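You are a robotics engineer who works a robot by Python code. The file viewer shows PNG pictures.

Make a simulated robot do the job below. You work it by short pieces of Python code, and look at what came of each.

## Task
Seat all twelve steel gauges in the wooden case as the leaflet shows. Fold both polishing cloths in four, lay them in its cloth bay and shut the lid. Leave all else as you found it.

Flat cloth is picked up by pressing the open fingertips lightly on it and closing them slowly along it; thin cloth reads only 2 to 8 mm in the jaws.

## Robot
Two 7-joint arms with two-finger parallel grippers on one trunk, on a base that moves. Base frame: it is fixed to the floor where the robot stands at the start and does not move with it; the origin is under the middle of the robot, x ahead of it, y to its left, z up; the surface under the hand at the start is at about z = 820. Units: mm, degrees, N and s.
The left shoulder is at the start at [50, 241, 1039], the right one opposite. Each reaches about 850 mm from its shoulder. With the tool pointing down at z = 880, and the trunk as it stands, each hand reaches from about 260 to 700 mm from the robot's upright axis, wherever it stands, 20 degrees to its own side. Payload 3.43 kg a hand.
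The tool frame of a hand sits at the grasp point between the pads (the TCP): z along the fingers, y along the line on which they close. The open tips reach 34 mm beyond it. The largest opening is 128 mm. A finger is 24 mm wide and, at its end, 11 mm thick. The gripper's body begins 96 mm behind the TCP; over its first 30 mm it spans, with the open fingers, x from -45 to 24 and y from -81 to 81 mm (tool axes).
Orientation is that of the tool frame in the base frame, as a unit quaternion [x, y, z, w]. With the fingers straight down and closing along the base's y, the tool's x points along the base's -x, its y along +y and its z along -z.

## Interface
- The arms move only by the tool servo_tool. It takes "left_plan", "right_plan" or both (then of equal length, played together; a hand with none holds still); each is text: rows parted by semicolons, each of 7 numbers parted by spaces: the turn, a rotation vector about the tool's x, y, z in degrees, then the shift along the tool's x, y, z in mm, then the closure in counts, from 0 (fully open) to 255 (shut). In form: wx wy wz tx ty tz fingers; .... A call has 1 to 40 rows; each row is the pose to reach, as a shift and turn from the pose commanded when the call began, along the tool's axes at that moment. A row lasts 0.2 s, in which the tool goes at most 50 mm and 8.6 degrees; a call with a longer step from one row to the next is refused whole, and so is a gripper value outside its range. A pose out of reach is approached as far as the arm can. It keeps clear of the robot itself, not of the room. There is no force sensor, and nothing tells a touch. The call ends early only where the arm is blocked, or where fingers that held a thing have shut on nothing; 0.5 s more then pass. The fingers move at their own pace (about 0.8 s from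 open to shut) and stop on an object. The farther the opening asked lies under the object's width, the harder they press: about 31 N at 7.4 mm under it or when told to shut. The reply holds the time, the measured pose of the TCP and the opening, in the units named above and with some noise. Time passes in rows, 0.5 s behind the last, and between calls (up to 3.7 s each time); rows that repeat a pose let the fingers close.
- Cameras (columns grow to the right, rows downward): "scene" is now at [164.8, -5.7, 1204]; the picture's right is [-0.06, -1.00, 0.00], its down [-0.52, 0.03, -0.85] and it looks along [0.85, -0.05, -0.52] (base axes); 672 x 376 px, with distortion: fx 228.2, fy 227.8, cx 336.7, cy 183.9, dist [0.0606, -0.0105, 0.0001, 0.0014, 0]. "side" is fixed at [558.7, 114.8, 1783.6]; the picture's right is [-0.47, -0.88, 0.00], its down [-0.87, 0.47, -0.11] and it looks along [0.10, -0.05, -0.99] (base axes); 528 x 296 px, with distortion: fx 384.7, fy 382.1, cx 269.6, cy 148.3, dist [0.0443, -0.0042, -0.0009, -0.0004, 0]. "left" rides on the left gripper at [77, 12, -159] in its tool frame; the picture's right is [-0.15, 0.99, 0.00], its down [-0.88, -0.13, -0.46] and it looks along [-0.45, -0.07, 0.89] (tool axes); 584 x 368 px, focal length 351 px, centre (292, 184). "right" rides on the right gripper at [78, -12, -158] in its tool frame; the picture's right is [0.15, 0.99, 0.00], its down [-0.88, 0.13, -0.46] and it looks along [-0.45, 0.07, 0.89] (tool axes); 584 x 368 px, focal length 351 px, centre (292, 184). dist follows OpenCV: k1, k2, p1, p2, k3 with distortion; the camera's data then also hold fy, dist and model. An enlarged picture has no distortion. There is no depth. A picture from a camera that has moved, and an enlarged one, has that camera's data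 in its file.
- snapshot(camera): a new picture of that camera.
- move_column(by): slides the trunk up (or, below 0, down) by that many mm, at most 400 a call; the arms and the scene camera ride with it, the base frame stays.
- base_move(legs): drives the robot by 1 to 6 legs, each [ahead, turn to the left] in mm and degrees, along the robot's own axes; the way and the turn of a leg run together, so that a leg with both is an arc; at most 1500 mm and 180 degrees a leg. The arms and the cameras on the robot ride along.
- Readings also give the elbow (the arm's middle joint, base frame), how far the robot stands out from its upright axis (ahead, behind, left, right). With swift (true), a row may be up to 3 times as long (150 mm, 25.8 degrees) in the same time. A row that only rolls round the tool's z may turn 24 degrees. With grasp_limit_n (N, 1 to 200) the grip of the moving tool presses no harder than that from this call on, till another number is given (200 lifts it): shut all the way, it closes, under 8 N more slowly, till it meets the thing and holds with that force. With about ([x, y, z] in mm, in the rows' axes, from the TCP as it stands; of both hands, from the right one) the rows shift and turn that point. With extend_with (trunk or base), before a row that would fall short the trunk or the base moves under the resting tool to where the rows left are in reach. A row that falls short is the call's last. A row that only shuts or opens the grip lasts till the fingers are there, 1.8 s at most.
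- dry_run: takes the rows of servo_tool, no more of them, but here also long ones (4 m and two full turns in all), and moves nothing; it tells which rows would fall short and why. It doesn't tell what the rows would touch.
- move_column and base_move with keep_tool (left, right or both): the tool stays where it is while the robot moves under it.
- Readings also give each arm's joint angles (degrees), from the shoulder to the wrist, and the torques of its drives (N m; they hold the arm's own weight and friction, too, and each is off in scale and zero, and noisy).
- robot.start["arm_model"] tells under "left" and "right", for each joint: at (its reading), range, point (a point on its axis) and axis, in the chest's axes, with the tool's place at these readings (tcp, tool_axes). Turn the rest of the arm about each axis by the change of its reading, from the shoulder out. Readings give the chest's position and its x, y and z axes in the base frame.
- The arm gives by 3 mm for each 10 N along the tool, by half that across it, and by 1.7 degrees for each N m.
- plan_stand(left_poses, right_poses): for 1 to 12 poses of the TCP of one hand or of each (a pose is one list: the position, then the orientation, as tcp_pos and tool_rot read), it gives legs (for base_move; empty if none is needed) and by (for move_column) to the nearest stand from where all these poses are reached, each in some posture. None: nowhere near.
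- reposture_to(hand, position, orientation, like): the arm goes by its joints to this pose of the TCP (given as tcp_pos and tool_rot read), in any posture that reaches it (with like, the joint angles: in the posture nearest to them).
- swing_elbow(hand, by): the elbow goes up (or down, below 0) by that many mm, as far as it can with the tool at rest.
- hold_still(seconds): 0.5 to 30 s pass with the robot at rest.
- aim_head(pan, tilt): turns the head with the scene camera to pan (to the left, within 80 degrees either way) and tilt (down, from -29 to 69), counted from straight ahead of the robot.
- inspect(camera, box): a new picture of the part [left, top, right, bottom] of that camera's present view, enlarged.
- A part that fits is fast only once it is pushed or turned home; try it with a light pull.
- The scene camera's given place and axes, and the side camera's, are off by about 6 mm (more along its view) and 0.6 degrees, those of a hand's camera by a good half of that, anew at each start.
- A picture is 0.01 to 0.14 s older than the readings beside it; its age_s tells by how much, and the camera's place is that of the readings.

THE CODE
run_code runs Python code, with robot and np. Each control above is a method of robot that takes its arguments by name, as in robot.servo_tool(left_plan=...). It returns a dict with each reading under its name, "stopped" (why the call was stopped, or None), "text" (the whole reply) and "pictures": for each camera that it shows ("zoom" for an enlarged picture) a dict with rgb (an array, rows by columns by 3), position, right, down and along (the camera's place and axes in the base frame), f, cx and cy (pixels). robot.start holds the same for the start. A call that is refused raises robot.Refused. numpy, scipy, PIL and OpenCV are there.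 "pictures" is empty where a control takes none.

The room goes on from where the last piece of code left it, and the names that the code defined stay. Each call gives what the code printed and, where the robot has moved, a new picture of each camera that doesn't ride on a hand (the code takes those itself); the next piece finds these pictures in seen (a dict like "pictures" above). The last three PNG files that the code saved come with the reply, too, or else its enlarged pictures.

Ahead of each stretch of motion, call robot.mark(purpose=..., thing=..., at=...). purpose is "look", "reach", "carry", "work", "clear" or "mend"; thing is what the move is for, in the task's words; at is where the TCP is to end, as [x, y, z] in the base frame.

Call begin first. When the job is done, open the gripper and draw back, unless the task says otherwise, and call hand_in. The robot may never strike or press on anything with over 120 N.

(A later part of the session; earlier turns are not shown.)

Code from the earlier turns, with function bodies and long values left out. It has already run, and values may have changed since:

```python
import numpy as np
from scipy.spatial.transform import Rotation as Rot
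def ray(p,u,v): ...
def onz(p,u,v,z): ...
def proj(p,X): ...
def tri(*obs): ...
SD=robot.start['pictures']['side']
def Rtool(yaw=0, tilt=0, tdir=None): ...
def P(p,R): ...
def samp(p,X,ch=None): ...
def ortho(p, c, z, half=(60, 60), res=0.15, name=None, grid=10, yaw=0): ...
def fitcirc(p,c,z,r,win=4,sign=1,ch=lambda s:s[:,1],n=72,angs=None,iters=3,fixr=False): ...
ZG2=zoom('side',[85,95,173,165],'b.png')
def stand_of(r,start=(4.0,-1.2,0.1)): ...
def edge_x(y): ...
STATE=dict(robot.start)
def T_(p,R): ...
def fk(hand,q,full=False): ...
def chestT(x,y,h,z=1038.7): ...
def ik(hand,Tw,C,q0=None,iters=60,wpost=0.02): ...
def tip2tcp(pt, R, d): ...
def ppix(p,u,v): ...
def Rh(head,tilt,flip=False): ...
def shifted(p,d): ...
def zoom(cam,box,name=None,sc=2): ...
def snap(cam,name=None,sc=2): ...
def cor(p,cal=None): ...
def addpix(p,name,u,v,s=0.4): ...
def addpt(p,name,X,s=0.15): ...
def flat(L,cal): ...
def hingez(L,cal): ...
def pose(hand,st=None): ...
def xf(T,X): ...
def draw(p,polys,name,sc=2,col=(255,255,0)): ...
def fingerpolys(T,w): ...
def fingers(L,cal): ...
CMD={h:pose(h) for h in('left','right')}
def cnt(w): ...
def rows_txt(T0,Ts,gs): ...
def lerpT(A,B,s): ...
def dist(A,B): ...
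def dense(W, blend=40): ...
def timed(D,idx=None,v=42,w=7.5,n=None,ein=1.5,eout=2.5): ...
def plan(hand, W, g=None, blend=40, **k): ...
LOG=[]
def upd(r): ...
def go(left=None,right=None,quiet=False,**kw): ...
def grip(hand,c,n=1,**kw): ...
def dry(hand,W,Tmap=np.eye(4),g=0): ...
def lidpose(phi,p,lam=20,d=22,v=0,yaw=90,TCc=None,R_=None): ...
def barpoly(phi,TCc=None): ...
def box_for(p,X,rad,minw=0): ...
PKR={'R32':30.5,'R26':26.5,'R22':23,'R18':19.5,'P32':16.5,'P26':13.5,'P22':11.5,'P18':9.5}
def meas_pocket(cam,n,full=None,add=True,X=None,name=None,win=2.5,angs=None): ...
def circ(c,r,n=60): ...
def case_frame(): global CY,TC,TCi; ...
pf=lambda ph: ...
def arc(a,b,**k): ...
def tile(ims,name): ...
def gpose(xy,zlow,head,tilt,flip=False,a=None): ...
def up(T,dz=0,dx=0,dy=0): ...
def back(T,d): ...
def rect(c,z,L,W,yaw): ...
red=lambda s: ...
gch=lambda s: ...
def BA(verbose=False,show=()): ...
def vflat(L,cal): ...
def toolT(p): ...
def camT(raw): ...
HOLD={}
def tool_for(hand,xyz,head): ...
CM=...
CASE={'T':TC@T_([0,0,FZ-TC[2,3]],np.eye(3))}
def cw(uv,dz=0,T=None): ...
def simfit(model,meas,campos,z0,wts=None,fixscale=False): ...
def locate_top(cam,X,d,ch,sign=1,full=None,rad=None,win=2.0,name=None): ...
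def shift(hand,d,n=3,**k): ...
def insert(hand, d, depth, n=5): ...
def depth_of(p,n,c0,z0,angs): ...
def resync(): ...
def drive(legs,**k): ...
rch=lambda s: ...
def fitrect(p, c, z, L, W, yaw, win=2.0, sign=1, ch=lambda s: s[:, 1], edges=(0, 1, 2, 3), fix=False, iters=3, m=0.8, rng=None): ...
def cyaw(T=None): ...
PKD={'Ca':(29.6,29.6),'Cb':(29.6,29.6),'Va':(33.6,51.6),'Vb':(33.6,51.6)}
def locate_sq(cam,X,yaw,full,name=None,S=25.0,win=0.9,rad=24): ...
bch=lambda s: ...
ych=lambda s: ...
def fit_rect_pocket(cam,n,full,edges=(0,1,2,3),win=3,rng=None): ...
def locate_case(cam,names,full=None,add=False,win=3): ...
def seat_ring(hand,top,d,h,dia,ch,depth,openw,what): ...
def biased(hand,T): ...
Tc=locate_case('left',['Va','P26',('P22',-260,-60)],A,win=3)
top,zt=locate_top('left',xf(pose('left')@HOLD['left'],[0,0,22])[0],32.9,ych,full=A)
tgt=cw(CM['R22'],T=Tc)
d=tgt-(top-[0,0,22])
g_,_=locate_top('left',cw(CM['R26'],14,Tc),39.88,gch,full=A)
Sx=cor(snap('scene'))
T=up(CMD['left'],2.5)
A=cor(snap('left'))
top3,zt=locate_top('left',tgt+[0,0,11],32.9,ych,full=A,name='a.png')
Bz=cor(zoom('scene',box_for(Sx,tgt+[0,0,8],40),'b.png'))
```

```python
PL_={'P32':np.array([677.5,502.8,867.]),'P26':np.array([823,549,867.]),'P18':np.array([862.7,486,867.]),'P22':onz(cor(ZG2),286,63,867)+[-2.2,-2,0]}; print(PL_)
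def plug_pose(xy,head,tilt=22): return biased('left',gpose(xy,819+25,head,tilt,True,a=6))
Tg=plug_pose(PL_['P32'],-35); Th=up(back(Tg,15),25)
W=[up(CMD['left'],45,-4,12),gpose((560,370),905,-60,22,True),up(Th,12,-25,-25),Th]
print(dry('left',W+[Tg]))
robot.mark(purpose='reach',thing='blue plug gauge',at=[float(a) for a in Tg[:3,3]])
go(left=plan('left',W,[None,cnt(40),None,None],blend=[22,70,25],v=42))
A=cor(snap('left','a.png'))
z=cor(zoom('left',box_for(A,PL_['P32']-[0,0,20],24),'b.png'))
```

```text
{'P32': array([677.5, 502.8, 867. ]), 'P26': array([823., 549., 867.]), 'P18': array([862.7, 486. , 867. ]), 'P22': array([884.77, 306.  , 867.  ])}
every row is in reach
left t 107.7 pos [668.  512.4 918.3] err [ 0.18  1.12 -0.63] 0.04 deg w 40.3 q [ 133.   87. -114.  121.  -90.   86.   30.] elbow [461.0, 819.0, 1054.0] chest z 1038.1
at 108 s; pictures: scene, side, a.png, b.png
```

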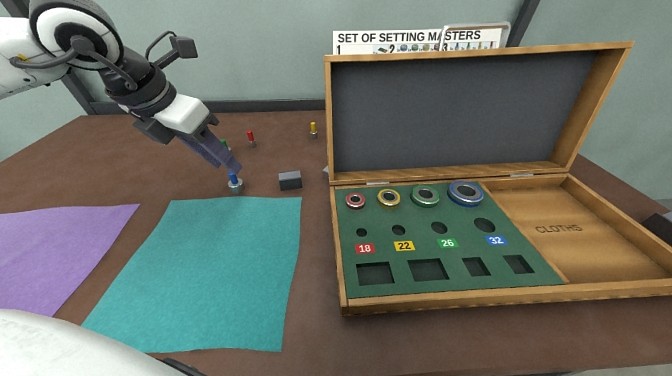

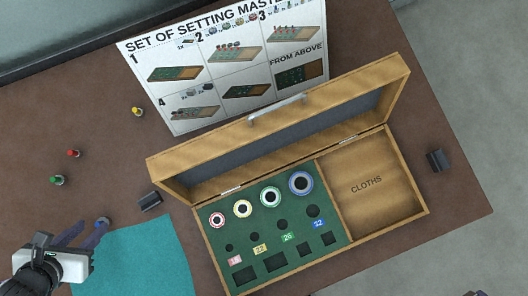

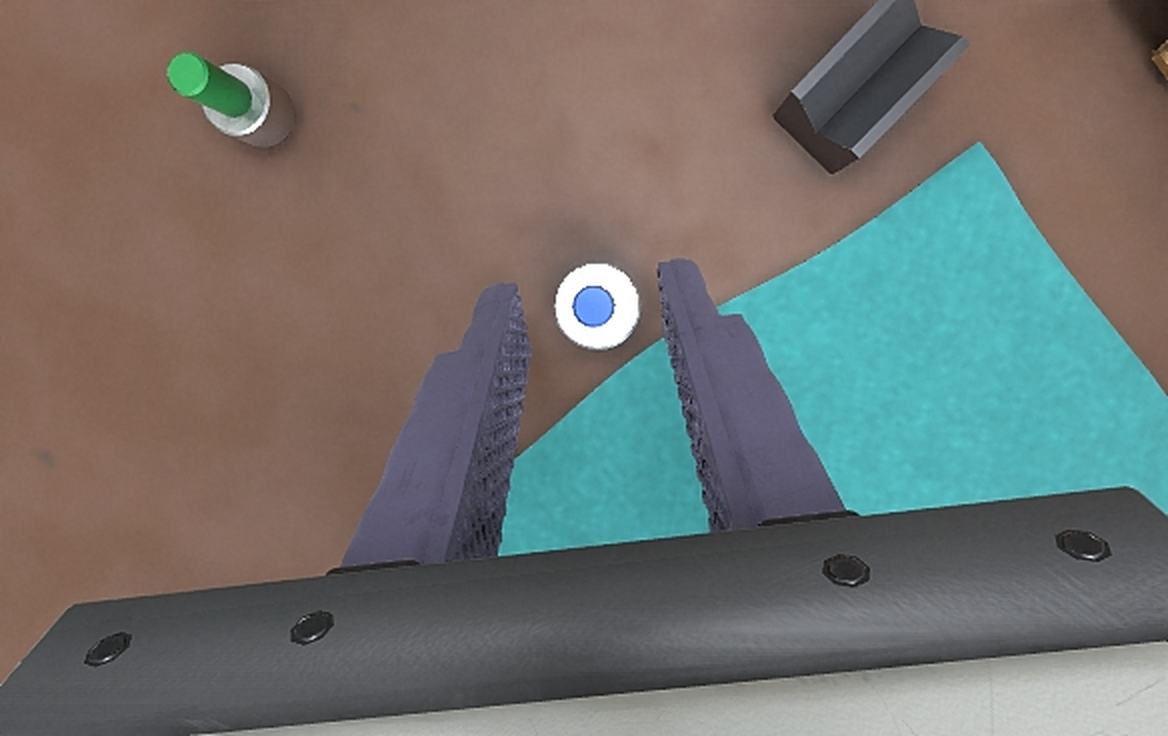

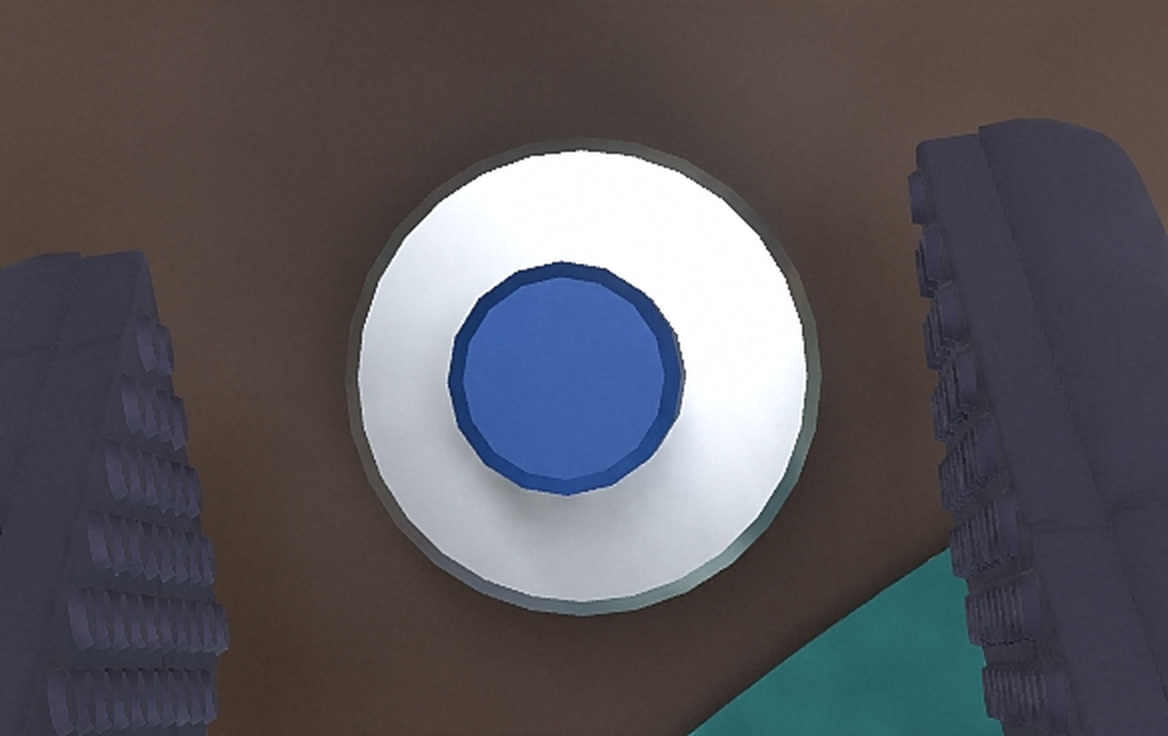

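```python
lum=lambda s:s.mean(1)
def meas_plug(cam,X,D,full,name=None,win=1.5,bangs=None,stem_sign=0):
    z=cor(zoom(cam,box_for(full,X-[0,0,14],D/2+8)))
    sat=lambda s:s.max(1)-s.min(1)
    c,r,e=fitcirc(z,X,X[2],6.96,win=win,sign=-1,ch=sat,iters=2,fixr=True)
    c,r,e=fitcirc(z,c,X[2],5.96,win=0.6,sign=stem_sign,ch=lambda s:s.max(1),iters=1)
    b,rb,eb=fitcirc(z,c,X[2]-28,D/2-1.04,win=0.7,sign=0,ch=lum,iters=2,angs=bangs,fixr=bangs is not None)
    print('stem',c,'d %.2f e %.2f'%(2*r,e),'body',b,'d %.2f e %.2f'%(2*rb,eb),'lean',(c-b)[:2])
    if name: draw(z,[circ(c,r),circ(b,rb)],name)
    return c,b,z
c,b,z=meas_plug('left',onz(z,282,189,867),32,A,'b.png')
Tg=plug_pose(c,-35)
go(left=plan('left',[up(back(Tg,3),12),Tg],v=30,blend=12))
grip('left',255)
A=cor(snap('left'))
def barc(head): return np.r_[np.arange(head-25,head+26,2),np.arange(head+155,head+206,2)]
c1,b1,z=meas_plug('left',c,32,A,'a.png',bangs=barc(-35))
HOLD['left']=np.linalg.inv(CMD['left'])@T_(c1-[0,0,48],Rot.from_euler('z',-35,degrees=True)); print(HOLD['left'][:3,3])
```

```text
stem [677.47 503.34 867.  ] d 11.89 e 0.03 body [677.42 503.37 839.  ] d 29.97 e 0.04 lean [ 0.06 -0.03]
left t 108.8 pos [671.5 508.8 879.7] err [-0.9   0.2  -0.32] 0.13 deg w 40.3 q [ 128.   88. -117.  123.  -94.   80.   31.] elbow [460.0, 821.0, 1048.0] chest z 1038.1
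left t 109.6 pos [672.2 508.6 879.7] err [-0.2   0.   -0.32] 0.13 deg w 13.0 q [ 128.   88. -117.  122.  -94.   80.   31.] elbow [460.0, 821.0, 1048.0] chest z 1038.1
stem [676.8  502.68 867.  ] d 11.90 e 0.03 body [676.79 502.76 839.  ] d 29.92 e 0.11 lean [ 0.01 -0.07]
[-16.37   2.32  59.2 ]
at 110 s; pictures: scene, side, b.png, a.png
```

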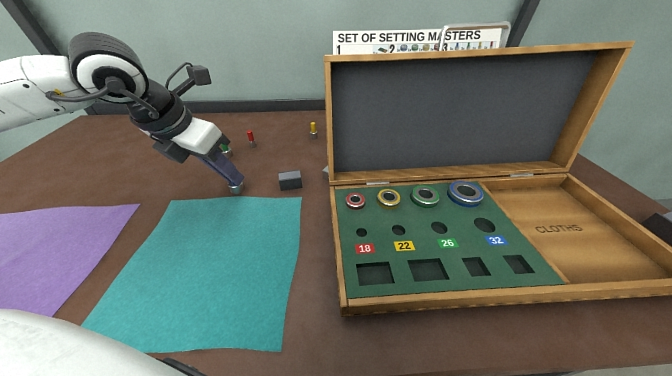

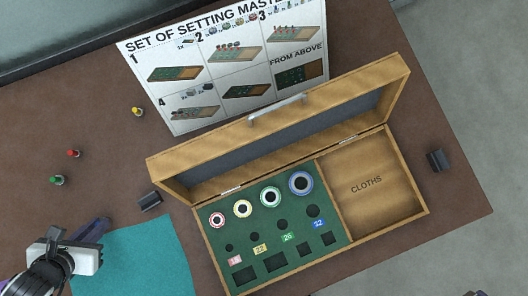

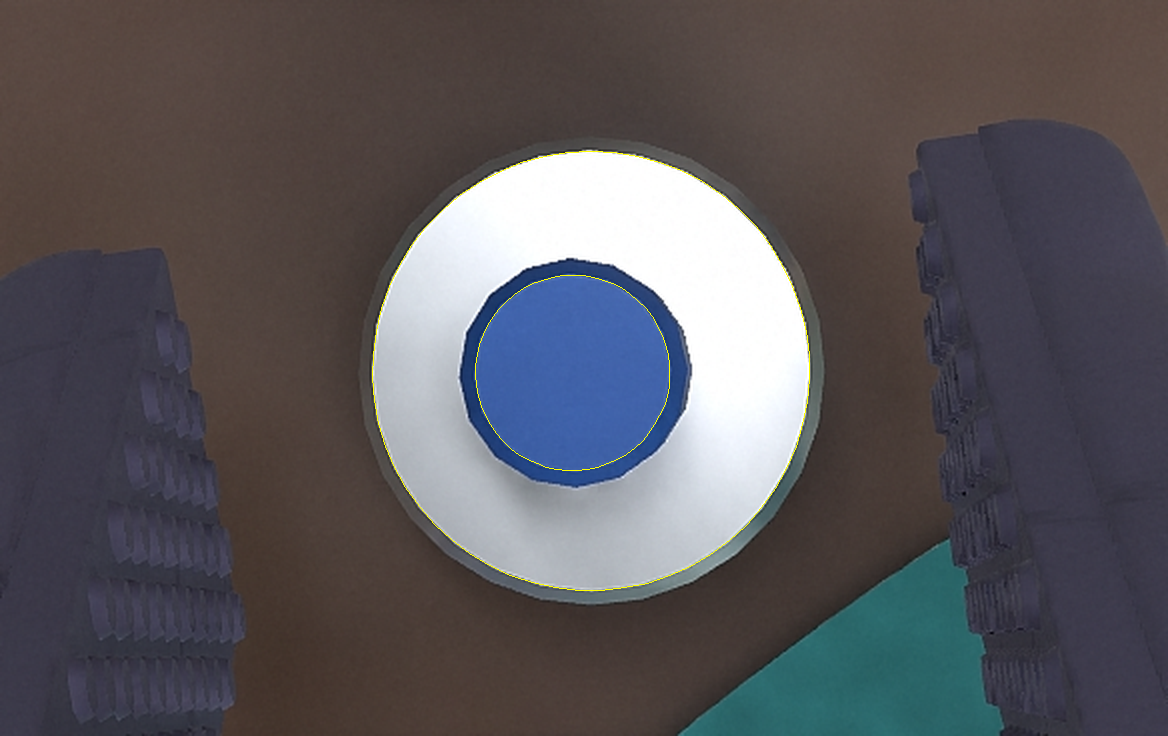

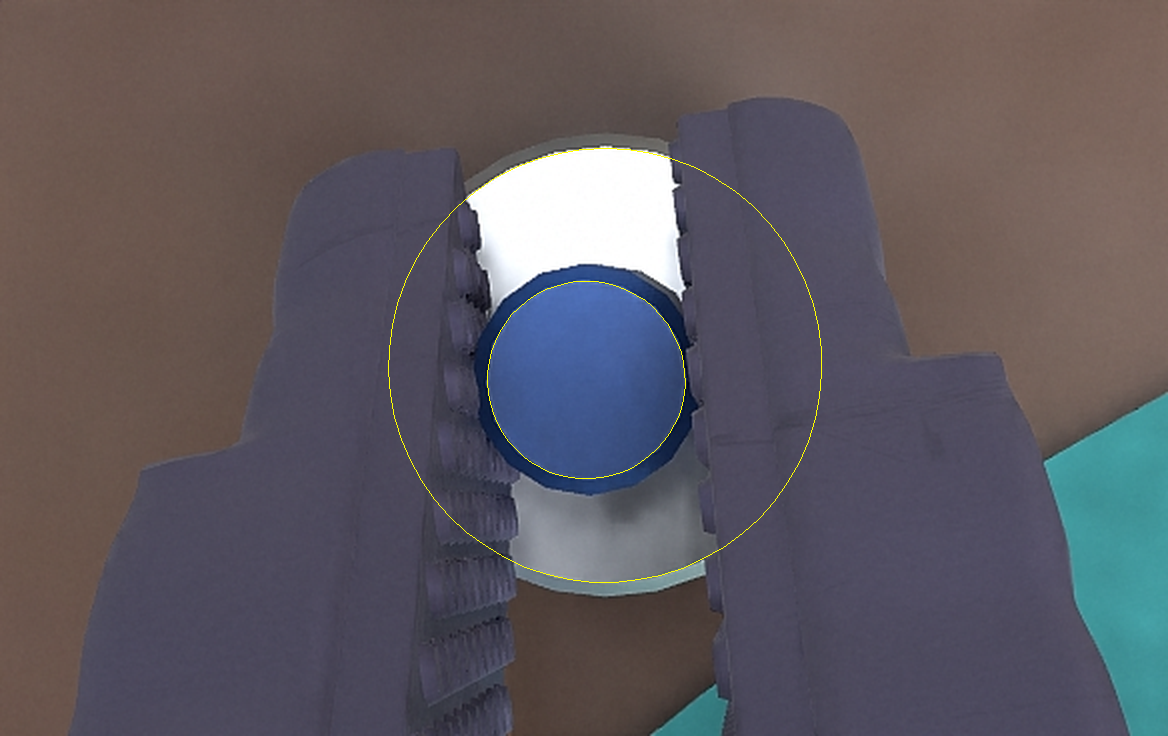

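```python
def plug_carry(n,head,via,what):
    tg=cw(CM[n]); Th=tool_for('left',tg+[0,0,7],head)
    hd=np.radians(head)
    W=via+[up(Th,40,-6*np.cos(hd),-6*np.sin(hd)),Th]
    t=dry('left',W,g=255); print(t)
    assert 'every row' in t and 11<STATE['left_grip_width']<15
    robot.mark(purpose='carry',thing=what,at=[float(a) for a in up(Th,-19)[:3,3]])
    go(left=plan('left',W,255,blend=[30]+[70]*(len(via)-1)+[24],v=42,eout=4))
    return cor(snap('left','a.png'))
A=plug_carry('P32',-72,[up(CMD['left'],80,-8,-8),tool_for('left',[530,340,905],-60)],'blue plug gauge')
```

```text
every row is in reach
left t 113.6 pos [464.4  49.5 924.9] err [-0.12 -0.14 -0.64] 0.33 deg w 13.0 q [ 116.    3. -102.   85.  -76.   65.   40.] elbow [515.0, 424.0, 1174.0] chest z 1038.9
at 114 s; pictures: scene, side, a.png
```

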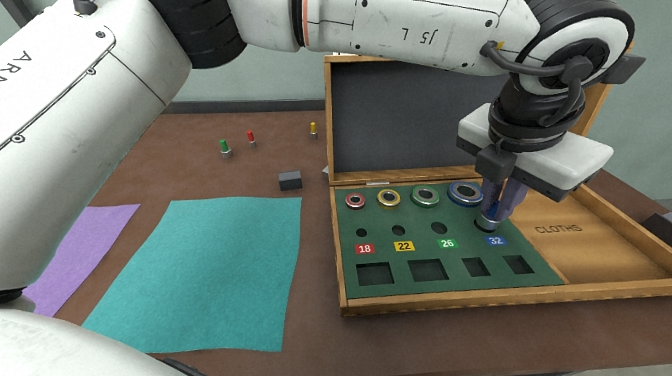

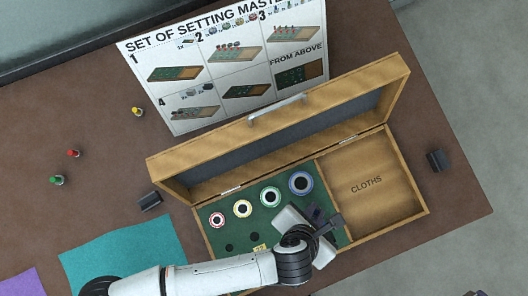

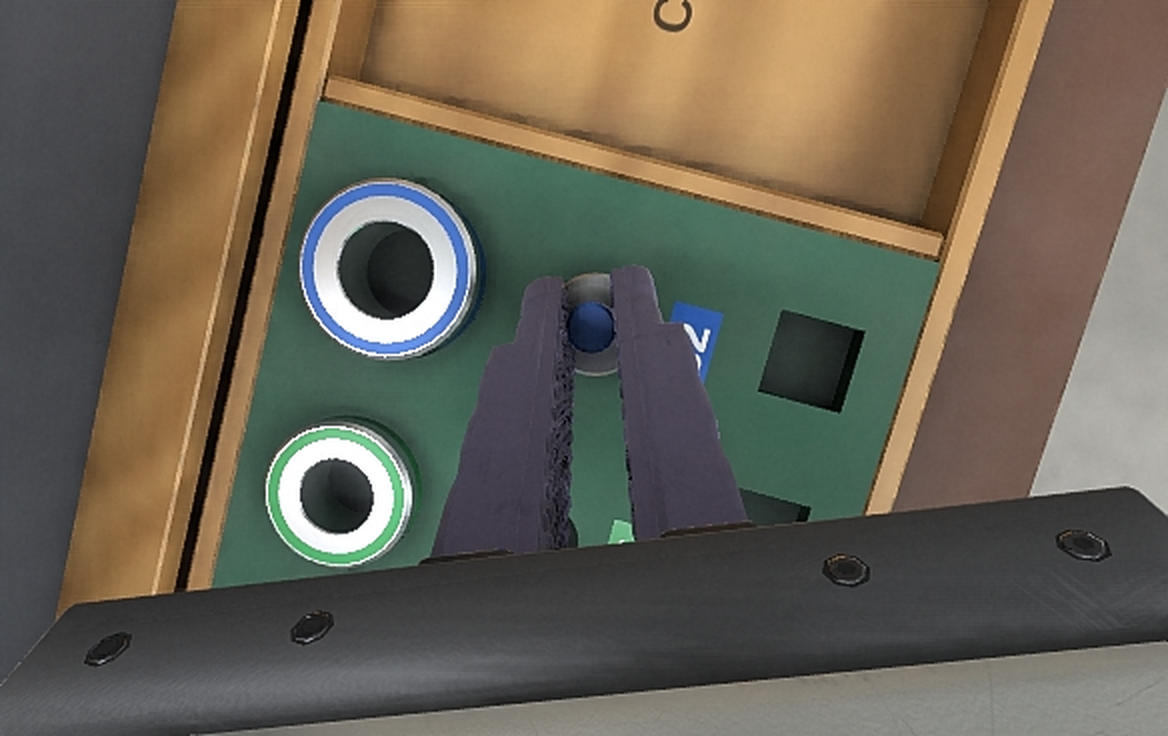

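```python
def case_from(cam,names,full,z=857.8,yaw=-4.56):
    CASE['T']=T_([CASE['T'][0,3],CASE['T'][1,3],z],Rot.from_euler('z',yaw,degrees=True)); offs=[]
    for n in names:
        key=n[0] if isinstance(n,tuple) else n
        if key in PKD: c,yw,L,W_,e=fit_rect_pocket(cam,n,full)
        else:
            angs=np.arange(n[1],n[2],3) if isinstance(n,tuple) else None
            X=cw(CM[key]); zz=cor(zoom(cam,box_for(full,X,PKR[key]+5)))
            c,r,e=fitcirc(zz,X,z,PKR[key]-0.02,win=3,angs=angs,fixr=angs is not None,iters=4); print('  ',key,c[:2],'d %.2f e %.2f'%(2*r,e),'off',(c-X)[:2])
        if e<0.15: offs.append(c-cw(CM[key]))
    T=CASE['T'].copy(); T[:3,3]+=np.mean(offs,0); return T
def plug_delta(n,D,head,Tc,A):
    X=xf(pose('left')@HOLD['left'],[0,0,48])[0]
    c,b,z=meas_plug('left',X,D,A,'b.png',bangs=barc(head),win=2)
    h=np.array([np.cos(np.radians(head)),np.sin(np.radians(head)),0]); lean=(c-b)@h
    bot=c-[0,0,48]-h*lean*48/28
    d=cw(CM[n],T=Tc)-bot; print('lean along',round(lean,2),'delta',d); return d,c
Tc=case_from('left',['Ca'],A)
b_,_=locate_top('left',cw(CM['R32'],14,Tc),47.86,bch,full=A); print('blue ring vs pocket',b_-cw(CM['R32'],T=Tc))
d,c=plug_delta('P32',32,-72,Tc,A)
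```

```text
Ca [390.1   41.15] yaw -4.57 L 29.49 W 29.50 e 0.02 off [-0.18 -0.02]
top [536.69  36.45 871.8 ] d 48.12 e 0.05 -> [536.27  36.44 873.03]
blue ring vs pocket [ 0.2  -0.08 15.23]
stem [464.77  41.32 911.91] d 11.96 e 0.05 body [464.52  42.22 883.91] d 29.92 e 1.24 lean [ 0.25 -0.9 ]
lean along 0.93 delta [ 0.02 -0.6  -6.11]
at 114 s; pictures: b.png
```

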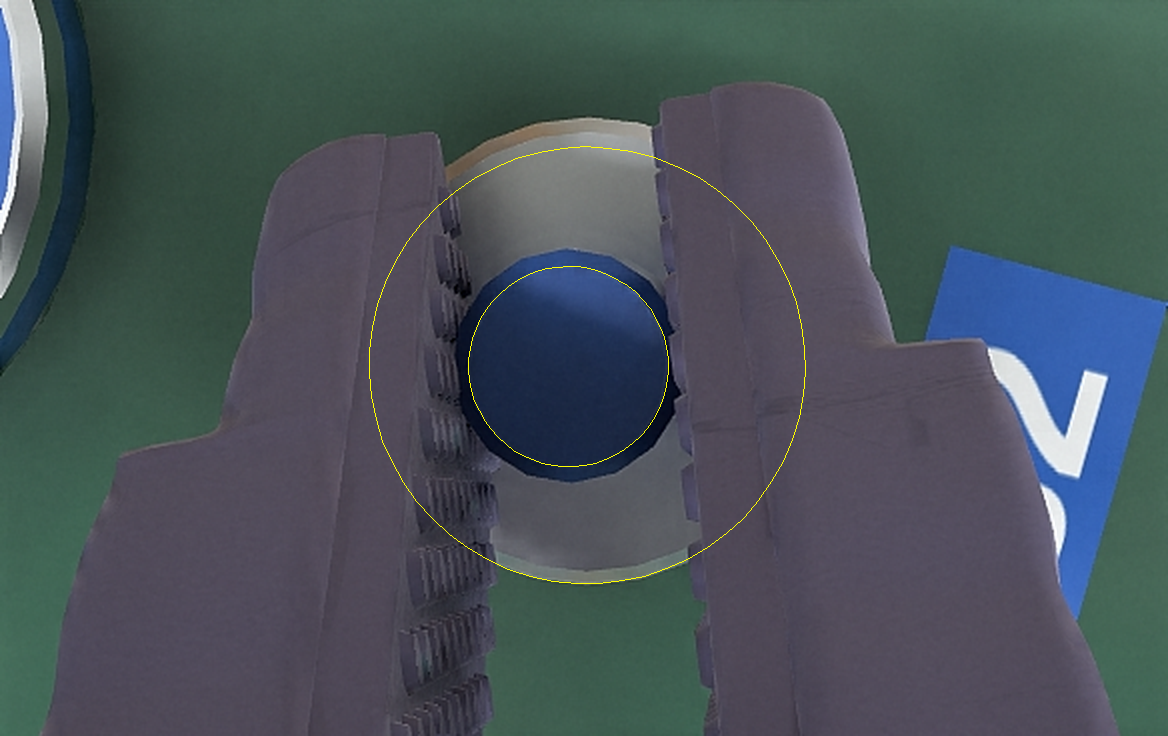

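```python
def meas_plug_held(cam,X,D,head,full,name='b.png'):
    z=cor(zoom(cam,box_for(full,X-[0,0,14],D/2+8)))
    def score(cen,rings,angs):
        a=np.radians(angs); u=np.stack([np.cos(a),np.sin(a),0*a],1); s=0
        for r,dz in rings:
            s+=np.sqrt(np.linalg.norm(samp(z,cen+[0,0,dz]+(r+.1)*u)[0]-samp(z,cen+[0,0,dz]+(r-.1)*u)[0],axis=1)).mean()
        return s
    best=max(((score(X+[a,b,0],[(5.96,0)],np.arange(0,360,8))+score(X+[a,b,0],[(6.96,-1)],barc(head)),a,b) for a in np.arange(-2,2.01,.2) for b in np.arange(-2,2.01,.2)))
    c,r,e=fitcirc(z,X+[best[1],best[2],0],X[2],5.96,win=0.5,sign=0,ch=lambda s:s.max(1),iters=1)
    h=np.array([np.cos(np.radians(head)),np.sin(np.radians(head)),0]); ts=np.arange(-2,2,0.04)
    aa=np.r_[np.arange(head-16,head+17,2),np.arange(head+164,head+197,2)]
    sc=[score(c-[0,0,28]+t*h,[(D/2-1.04,0),(D/2-0.04,-1)],aa) for t in ts]; t=ts[np.argmax(sc)]
    draw(z,[circ(c,r),circ(c-[0,0,28]+t*h,D/2-1.04)],name); print('stem',c,'d %.2f e %.2f'%(2*r,e),'body shift %.2f'%t)
    return c,c-[0,0,48]+h*t*48/28
def plug_delta(n,D,head,Tc,A):
    c,bot=meas_plug_held('left',xf(pose('left')@HOLD['left'],[0,0,48])[0],D,head,A)
    d=cw(CM[n],T=Tc)-bot; print('delta',d); return d,c
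d,c=plug_delta('P32',32,-72,Tc,A)
```

```text
stem [464.78  41.32 911.91] d 11.94 e 0.05 body shift 0.00
delta [-0.48  0.93 -6.11]
at 114 s; pictures: b.png
```

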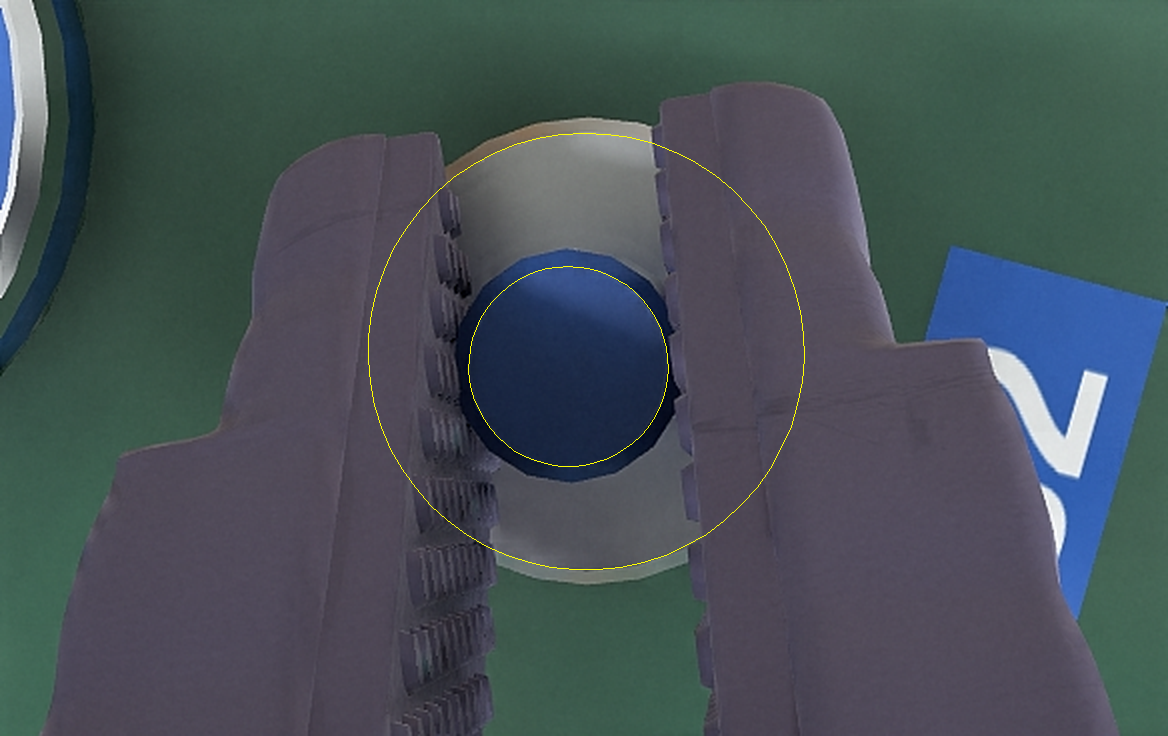

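```python
CASE['T']=Tc
def seat_plug(n,d,what,depth=11.8):
    z0=STATE['left_tcp_pos'][2]; insert('left',d,depth,n=5)
    got=z0-STATE['left_tcp_pos'][2]+d[2]; print('went in',round(got,2),'torques',STATE['left_joint torques'])
    Sx=cor(snap('scene')); zoom('scene',box_for(Sx,cw(CM[n],12),35),'b.png')
    return got
got=seat_plug('P32',d,'blue plug gauge')
```

```text
left t 114.9 pos [464.   50.9 915.3] err [-0.04  0.33  7.67] 0.73 deg w 13.0 q [ 116.    4. -103.   87.  -78.   63.   42.] elbow [517.1, 425.0, 1170.0] chest z 1039.1
went in 3.49 torques [5.61, 0.63, 2.94, -1.37, 0.26, 0.35, 0.03]
at 115 s; pictures: scene, side, b.png
```

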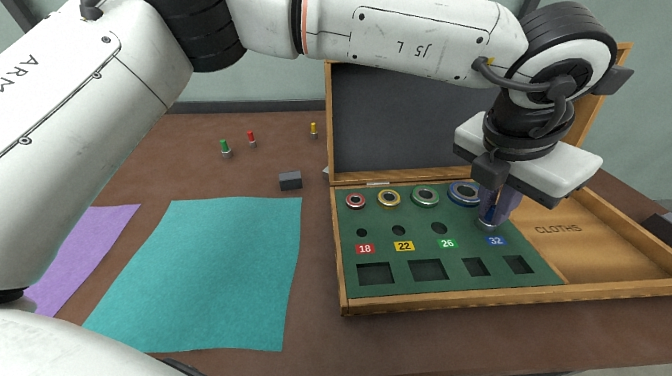

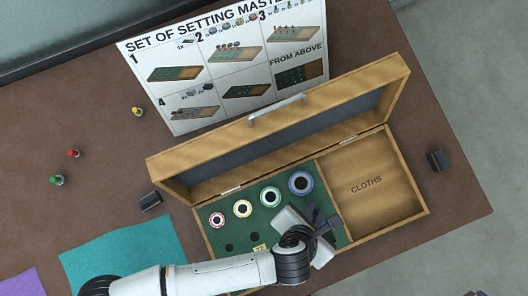

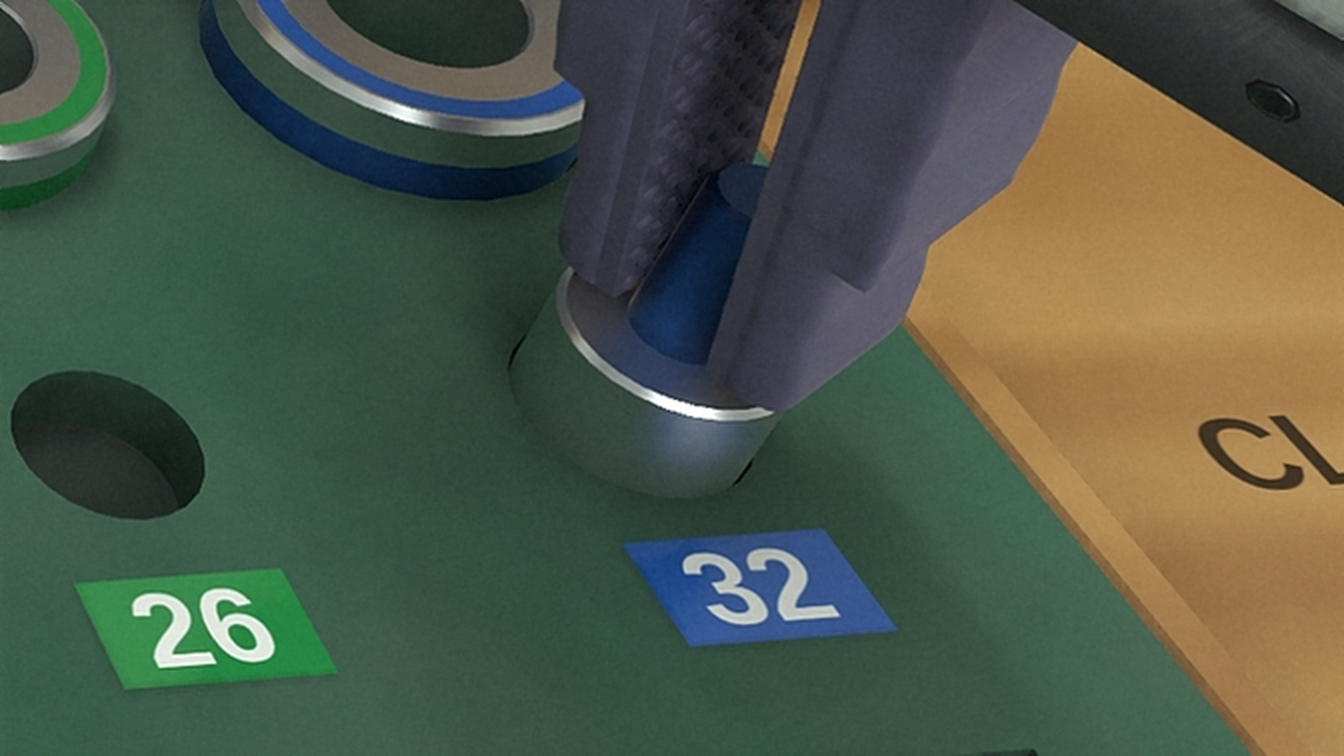

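```python
A=cor(snap('left'))
Tc2=case_from('left',['Ca'],A)
c,bot=meas_plug_held('left',xf(pose('left')@HOLD['left'],[0,0,48])[0],32,-72,A,'a.png')
print('stem vs pocket',c-cw(CM['P32'],T=Tc2),'bottom vs pocket',bot-cw(CM['P32'],T=Tc2))
Sx=cor(snap('scene')); Tsc=locate_case('scene',['P26','P22','P18','Ca','Vb'],Sx,win=4)
Bz=cor(zoom('scene',box_for(Sx,cw(CM['P32'],12),25)))
pc=cw(CM['P32'],T=Tsc)
draw(Bz,[circ(pc,16.5),circ(pc+[0,0,20],15),circ(pc+[0,0,16.5],15)],'b.png')
```

```text
Ca [390.08  40.96] yaw -4.58 L 29.50 W 29.48 e 0.02 off [-0.02 -0.19]
stem [464.43  42.35 902.37] d 11.94 e 0.05 body shift 0.32
stem vs pocket [ 0.16  0.3  44.57] bottom vs pocket [ 0.33 -0.23 -3.43]
   P26 [471.92 122.36] d 26.96 e 0.05 off [1.26 0.37]
   P22 [477.69 194.05] d 23.00 e 0.00 off [1.31 0.29]
   P18 [482.89 258.76] d 19.02 e 0.00 off [1.34 0.2 ]
   Ca [391.37  41.56] yaw -4.59 L 29.56 W 29.55 e 0.02 off [1.28 0.41]
   Vb [408.74 257.7 ] yaw -4.59 L 33.54 W 51.53 e 0.02 off [1.47 0.24]
case [589.72  37.53 857.51] yaw -4.60 resid [0.04 0.03 0.02 0.05 0.05]
at 115 s; pictures: a.png, b.png
```

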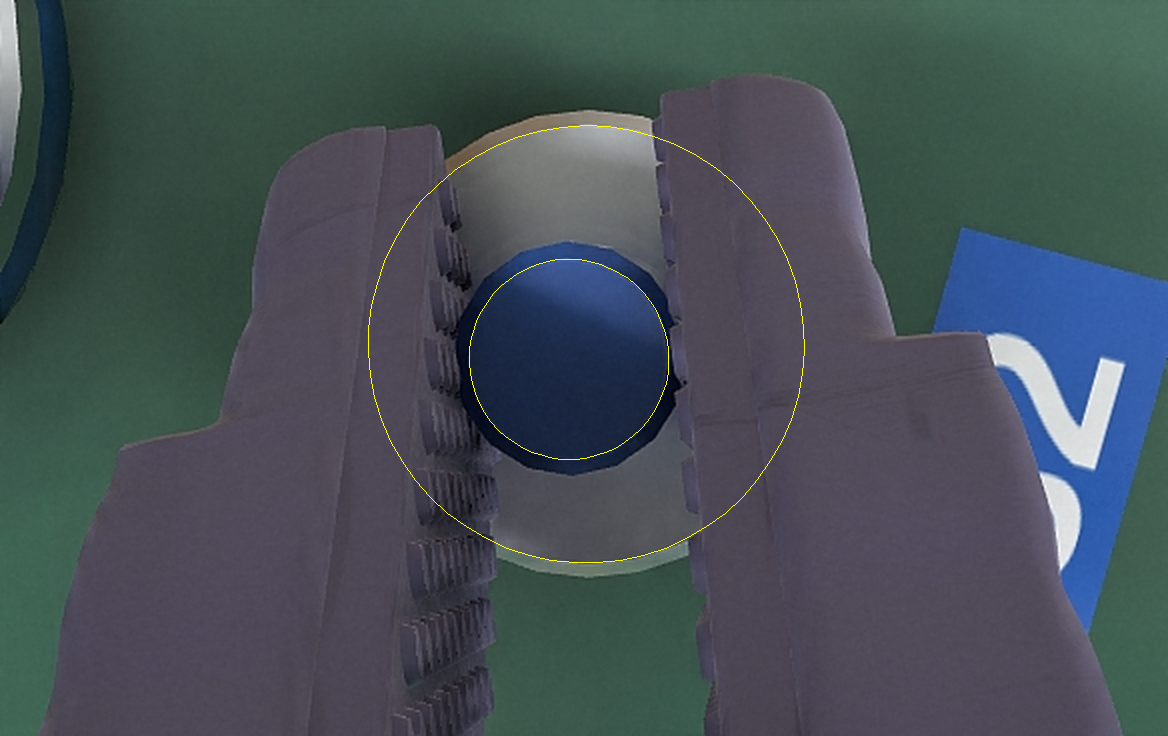

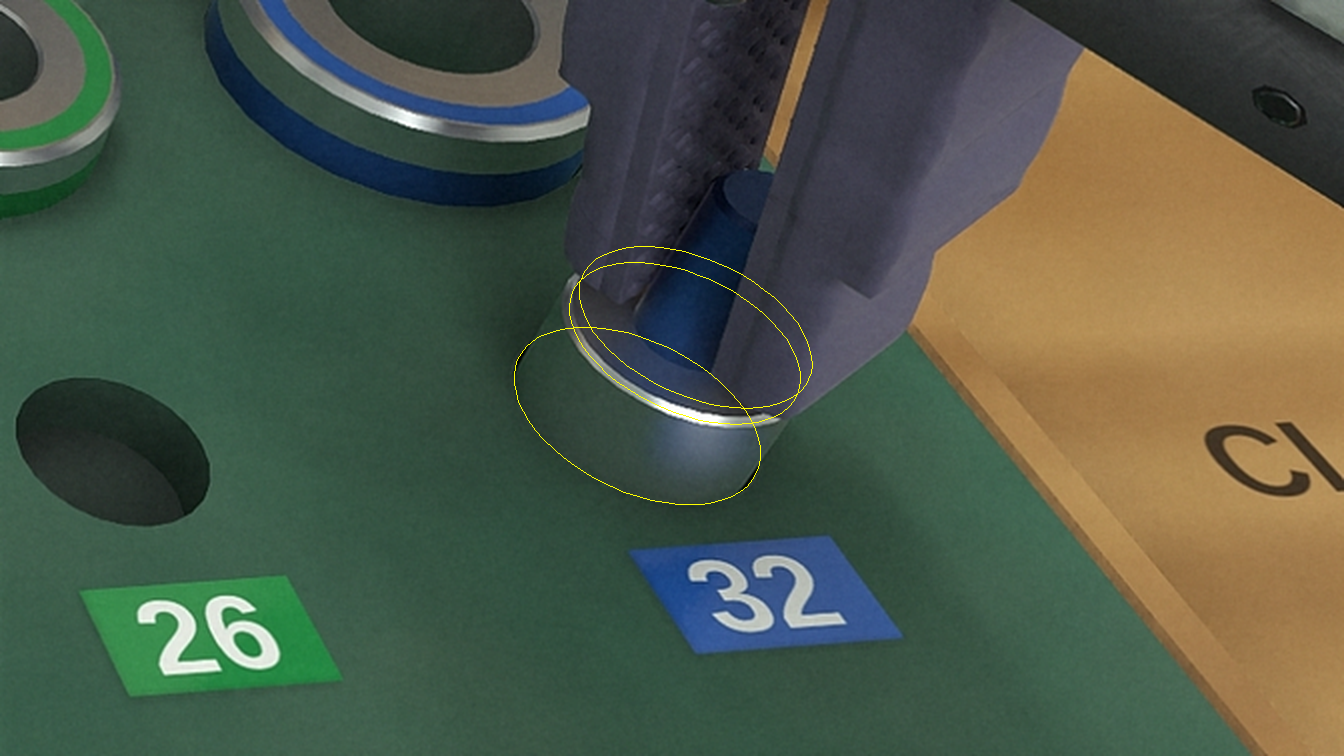

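```python
robot.mark(purpose='mend',thing='blue plug gauge stuck at the mouth of its pocket',at=[float(a) for a in up(CMD['left'],7.5)[:3,3]])
shift('left',[0,0,7.5],2)
print(STATE['left_joint torques'])
Bz=cor(zoom('scene',box_for(Sx,cw(CM['P32'],12),25))); im1=draw(Bz,[circ(pc,16.5),circ(pc+[0,0,16.5],15)],None,sc=1)
grip('left',cnt(24))
Bz=cor(zoom('scene',box_for(Sx,cw(CM['P32'],12),25))); im2=draw(Bz,[circ(pc,16.5),circ(pc+[0,0,8],15)],None,sc=1)
tile([im1,im2],'b.png')
```

```text
left t 115.5 pos [464.2  50.7 915.3] err [0.16 0.13 0.17] 0.60 deg w 13.0 q [ 116.    4. -103.   86.  -78.   64.   42.] elbow [517.1, 425.0, 1170.0] chest z 1038.7
[8.46, 2.24, 7.79, -3.71, -0.2, 0.45, -0.05]
left t 116.3 pos [464.3  50.5 915.3] err [ 0.26 -0.07  0.17] 0.20 deg w 24.1 q [ 116.    3. -103.   86.  -77.   64.   41.] elbow [516.0, 423.0, 1170.0] chest z 1038.9
at 116 s; pictures: scene, side, b.png
```

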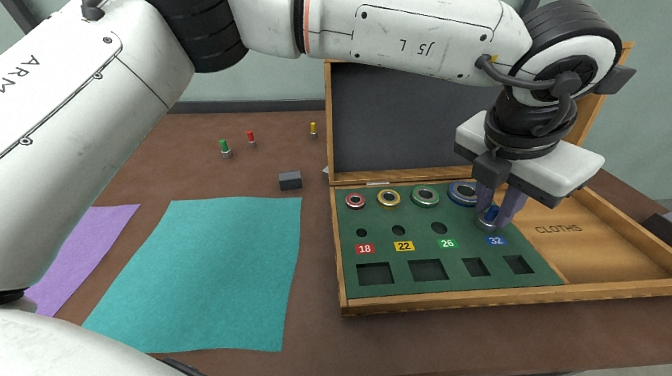

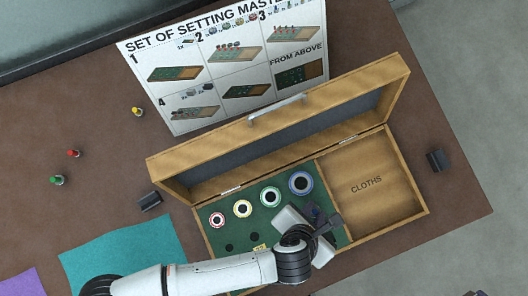

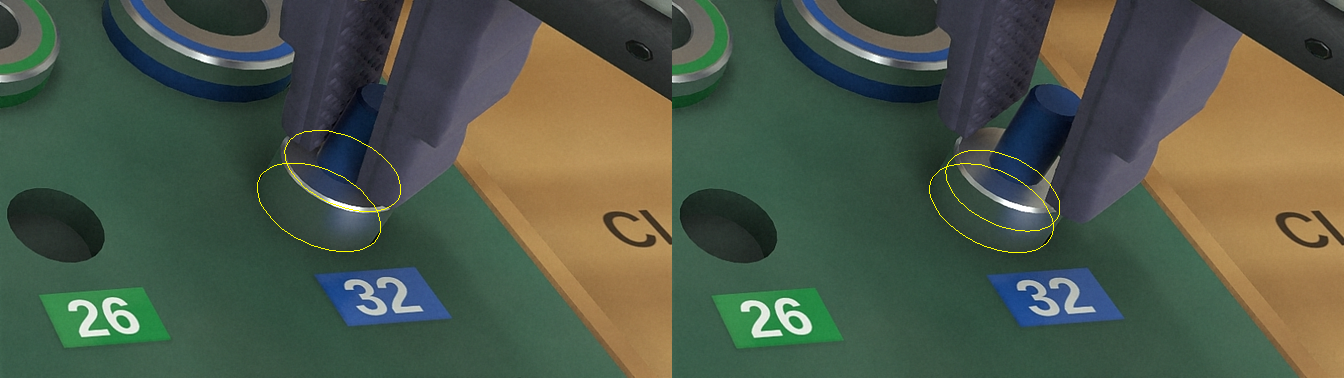

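```python
A=cor(snap('left'))
Tc2=case_from('left',['Ca'],A); pc2=cw(CM['P32'],T=Tc2)
z=cor(zoom('left',box_for(A,pc2+[0,0,20],22)))
c,r,e=fitcirc(z,pc2,pc2[2]+44.6,5.96,win=0.7,sign=0,ch=lambda s:s.max(1),iters=2); print('stem',c-pc2,2*r,e)
draw(z,[circ(pc2+[0,0,17],15),circ(pc2+[0,0,44.6],5.96)],'a.png')
Zl=zoom('side',[215,75,280,110],'b.png')
Zs=cor(zoom('side',box_for(cor(SD),pc2,30),'c.png'))
```

```text
Ca [390.15  41.05] yaw -4.57 L 29.51 W 29.50 e 0.02 off [ 0.05 -0.1 ]
stem [ 0.31  0.45 44.6 ] 12.763984313467471 0.09955725437665475
at 116 s; pictures: a.png, b.png, c.png
```

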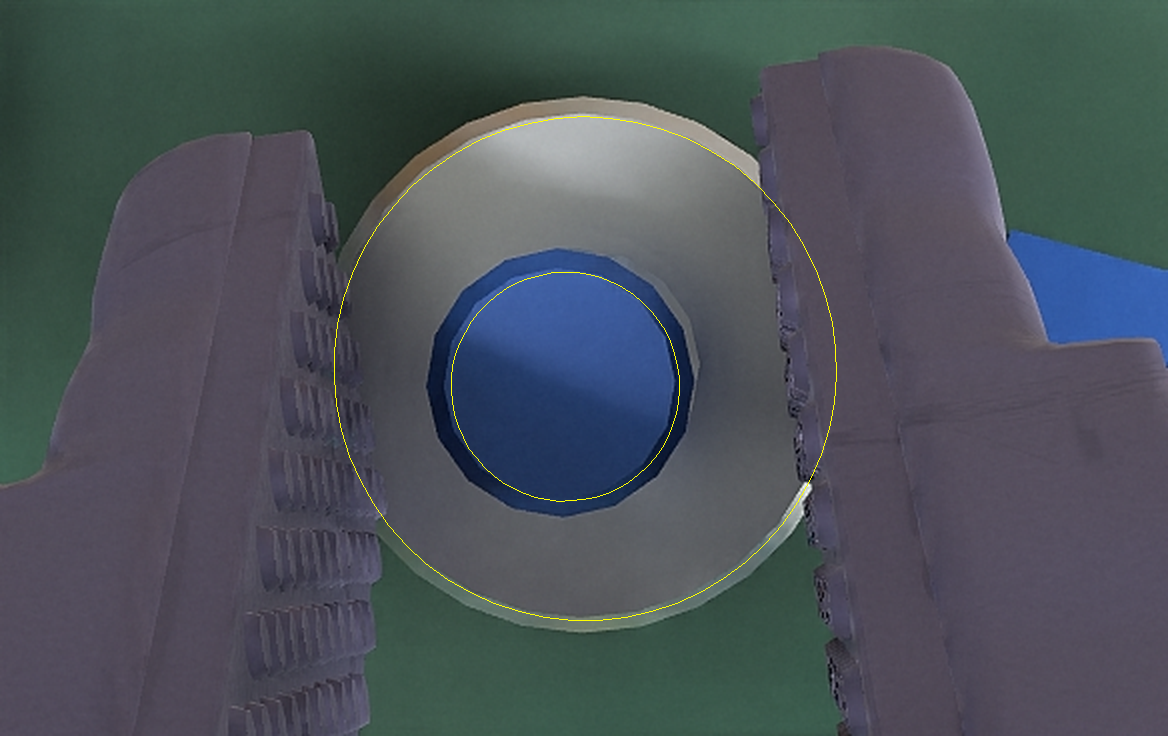

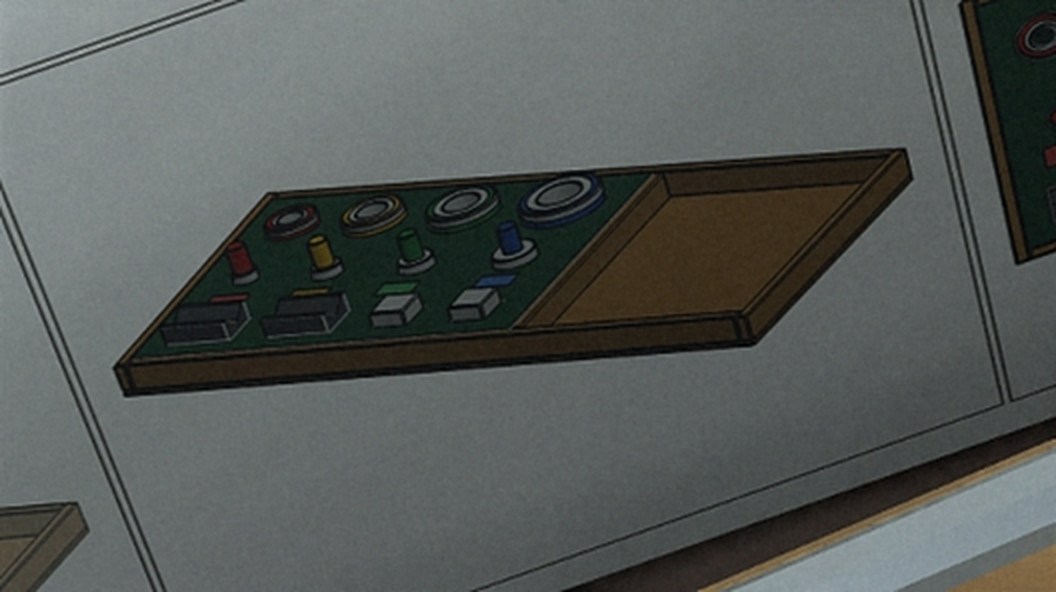

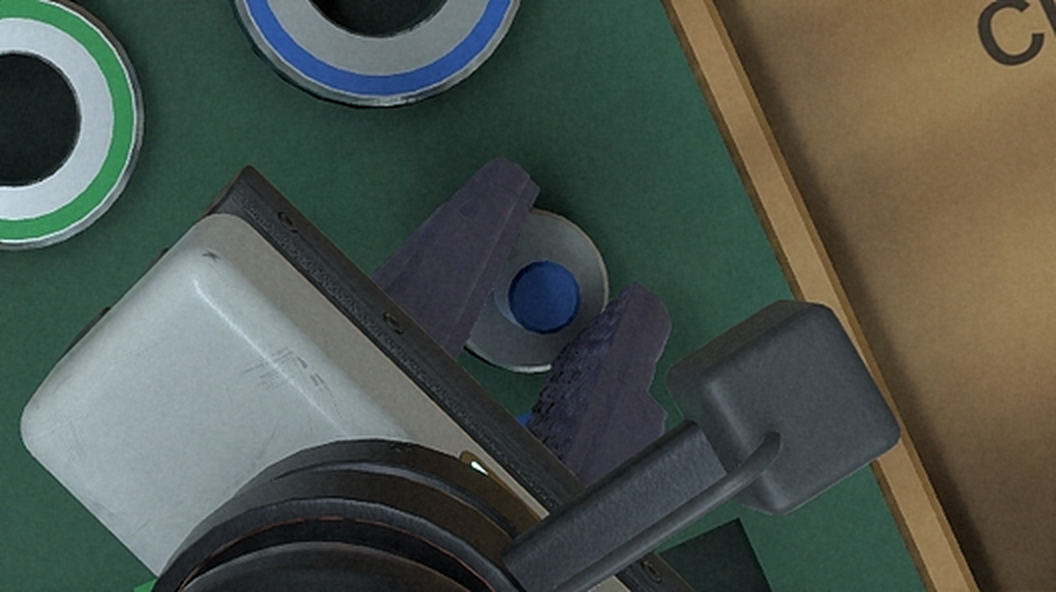

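```python
robot.mark(purpose='work',thing='blue plug gauge, pressed home',at=[float(a) for a in up(CMD['left'],-9)[:3,3]])
grip('left',255,quiet=True)
T0=CMD['left'].copy(); z0=STATE['left_tcp_pos'][2]
shift('left',[0,0,-18],5); print(STATE['left_joint torques'],'moved',z0-STATE['left_tcp_pos'][2])
Bz=cor(zoom('scene',box_for(Sx,cw(CM['P32'],12),25))); draw(Bz,[circ(pc,16.5),circ(pc+[0,0,8],15)],'b.png')
```

```text
left t 118.3 pos [463.9  50.8 907.7] err [-0.14  0.23 10.57] 0.65 deg w 13.0 q [ 115.    3. -104.   87.  -79.   63.   42.] elbow [518.0, 423.0, 1167.0] chest z 1039.1
[3.64, -0.56, 1.19, -1.33, 0.55, 0.32, 0.01] moved 7.699999999999932
at 118 s; pictures: scene, side, b.png
```

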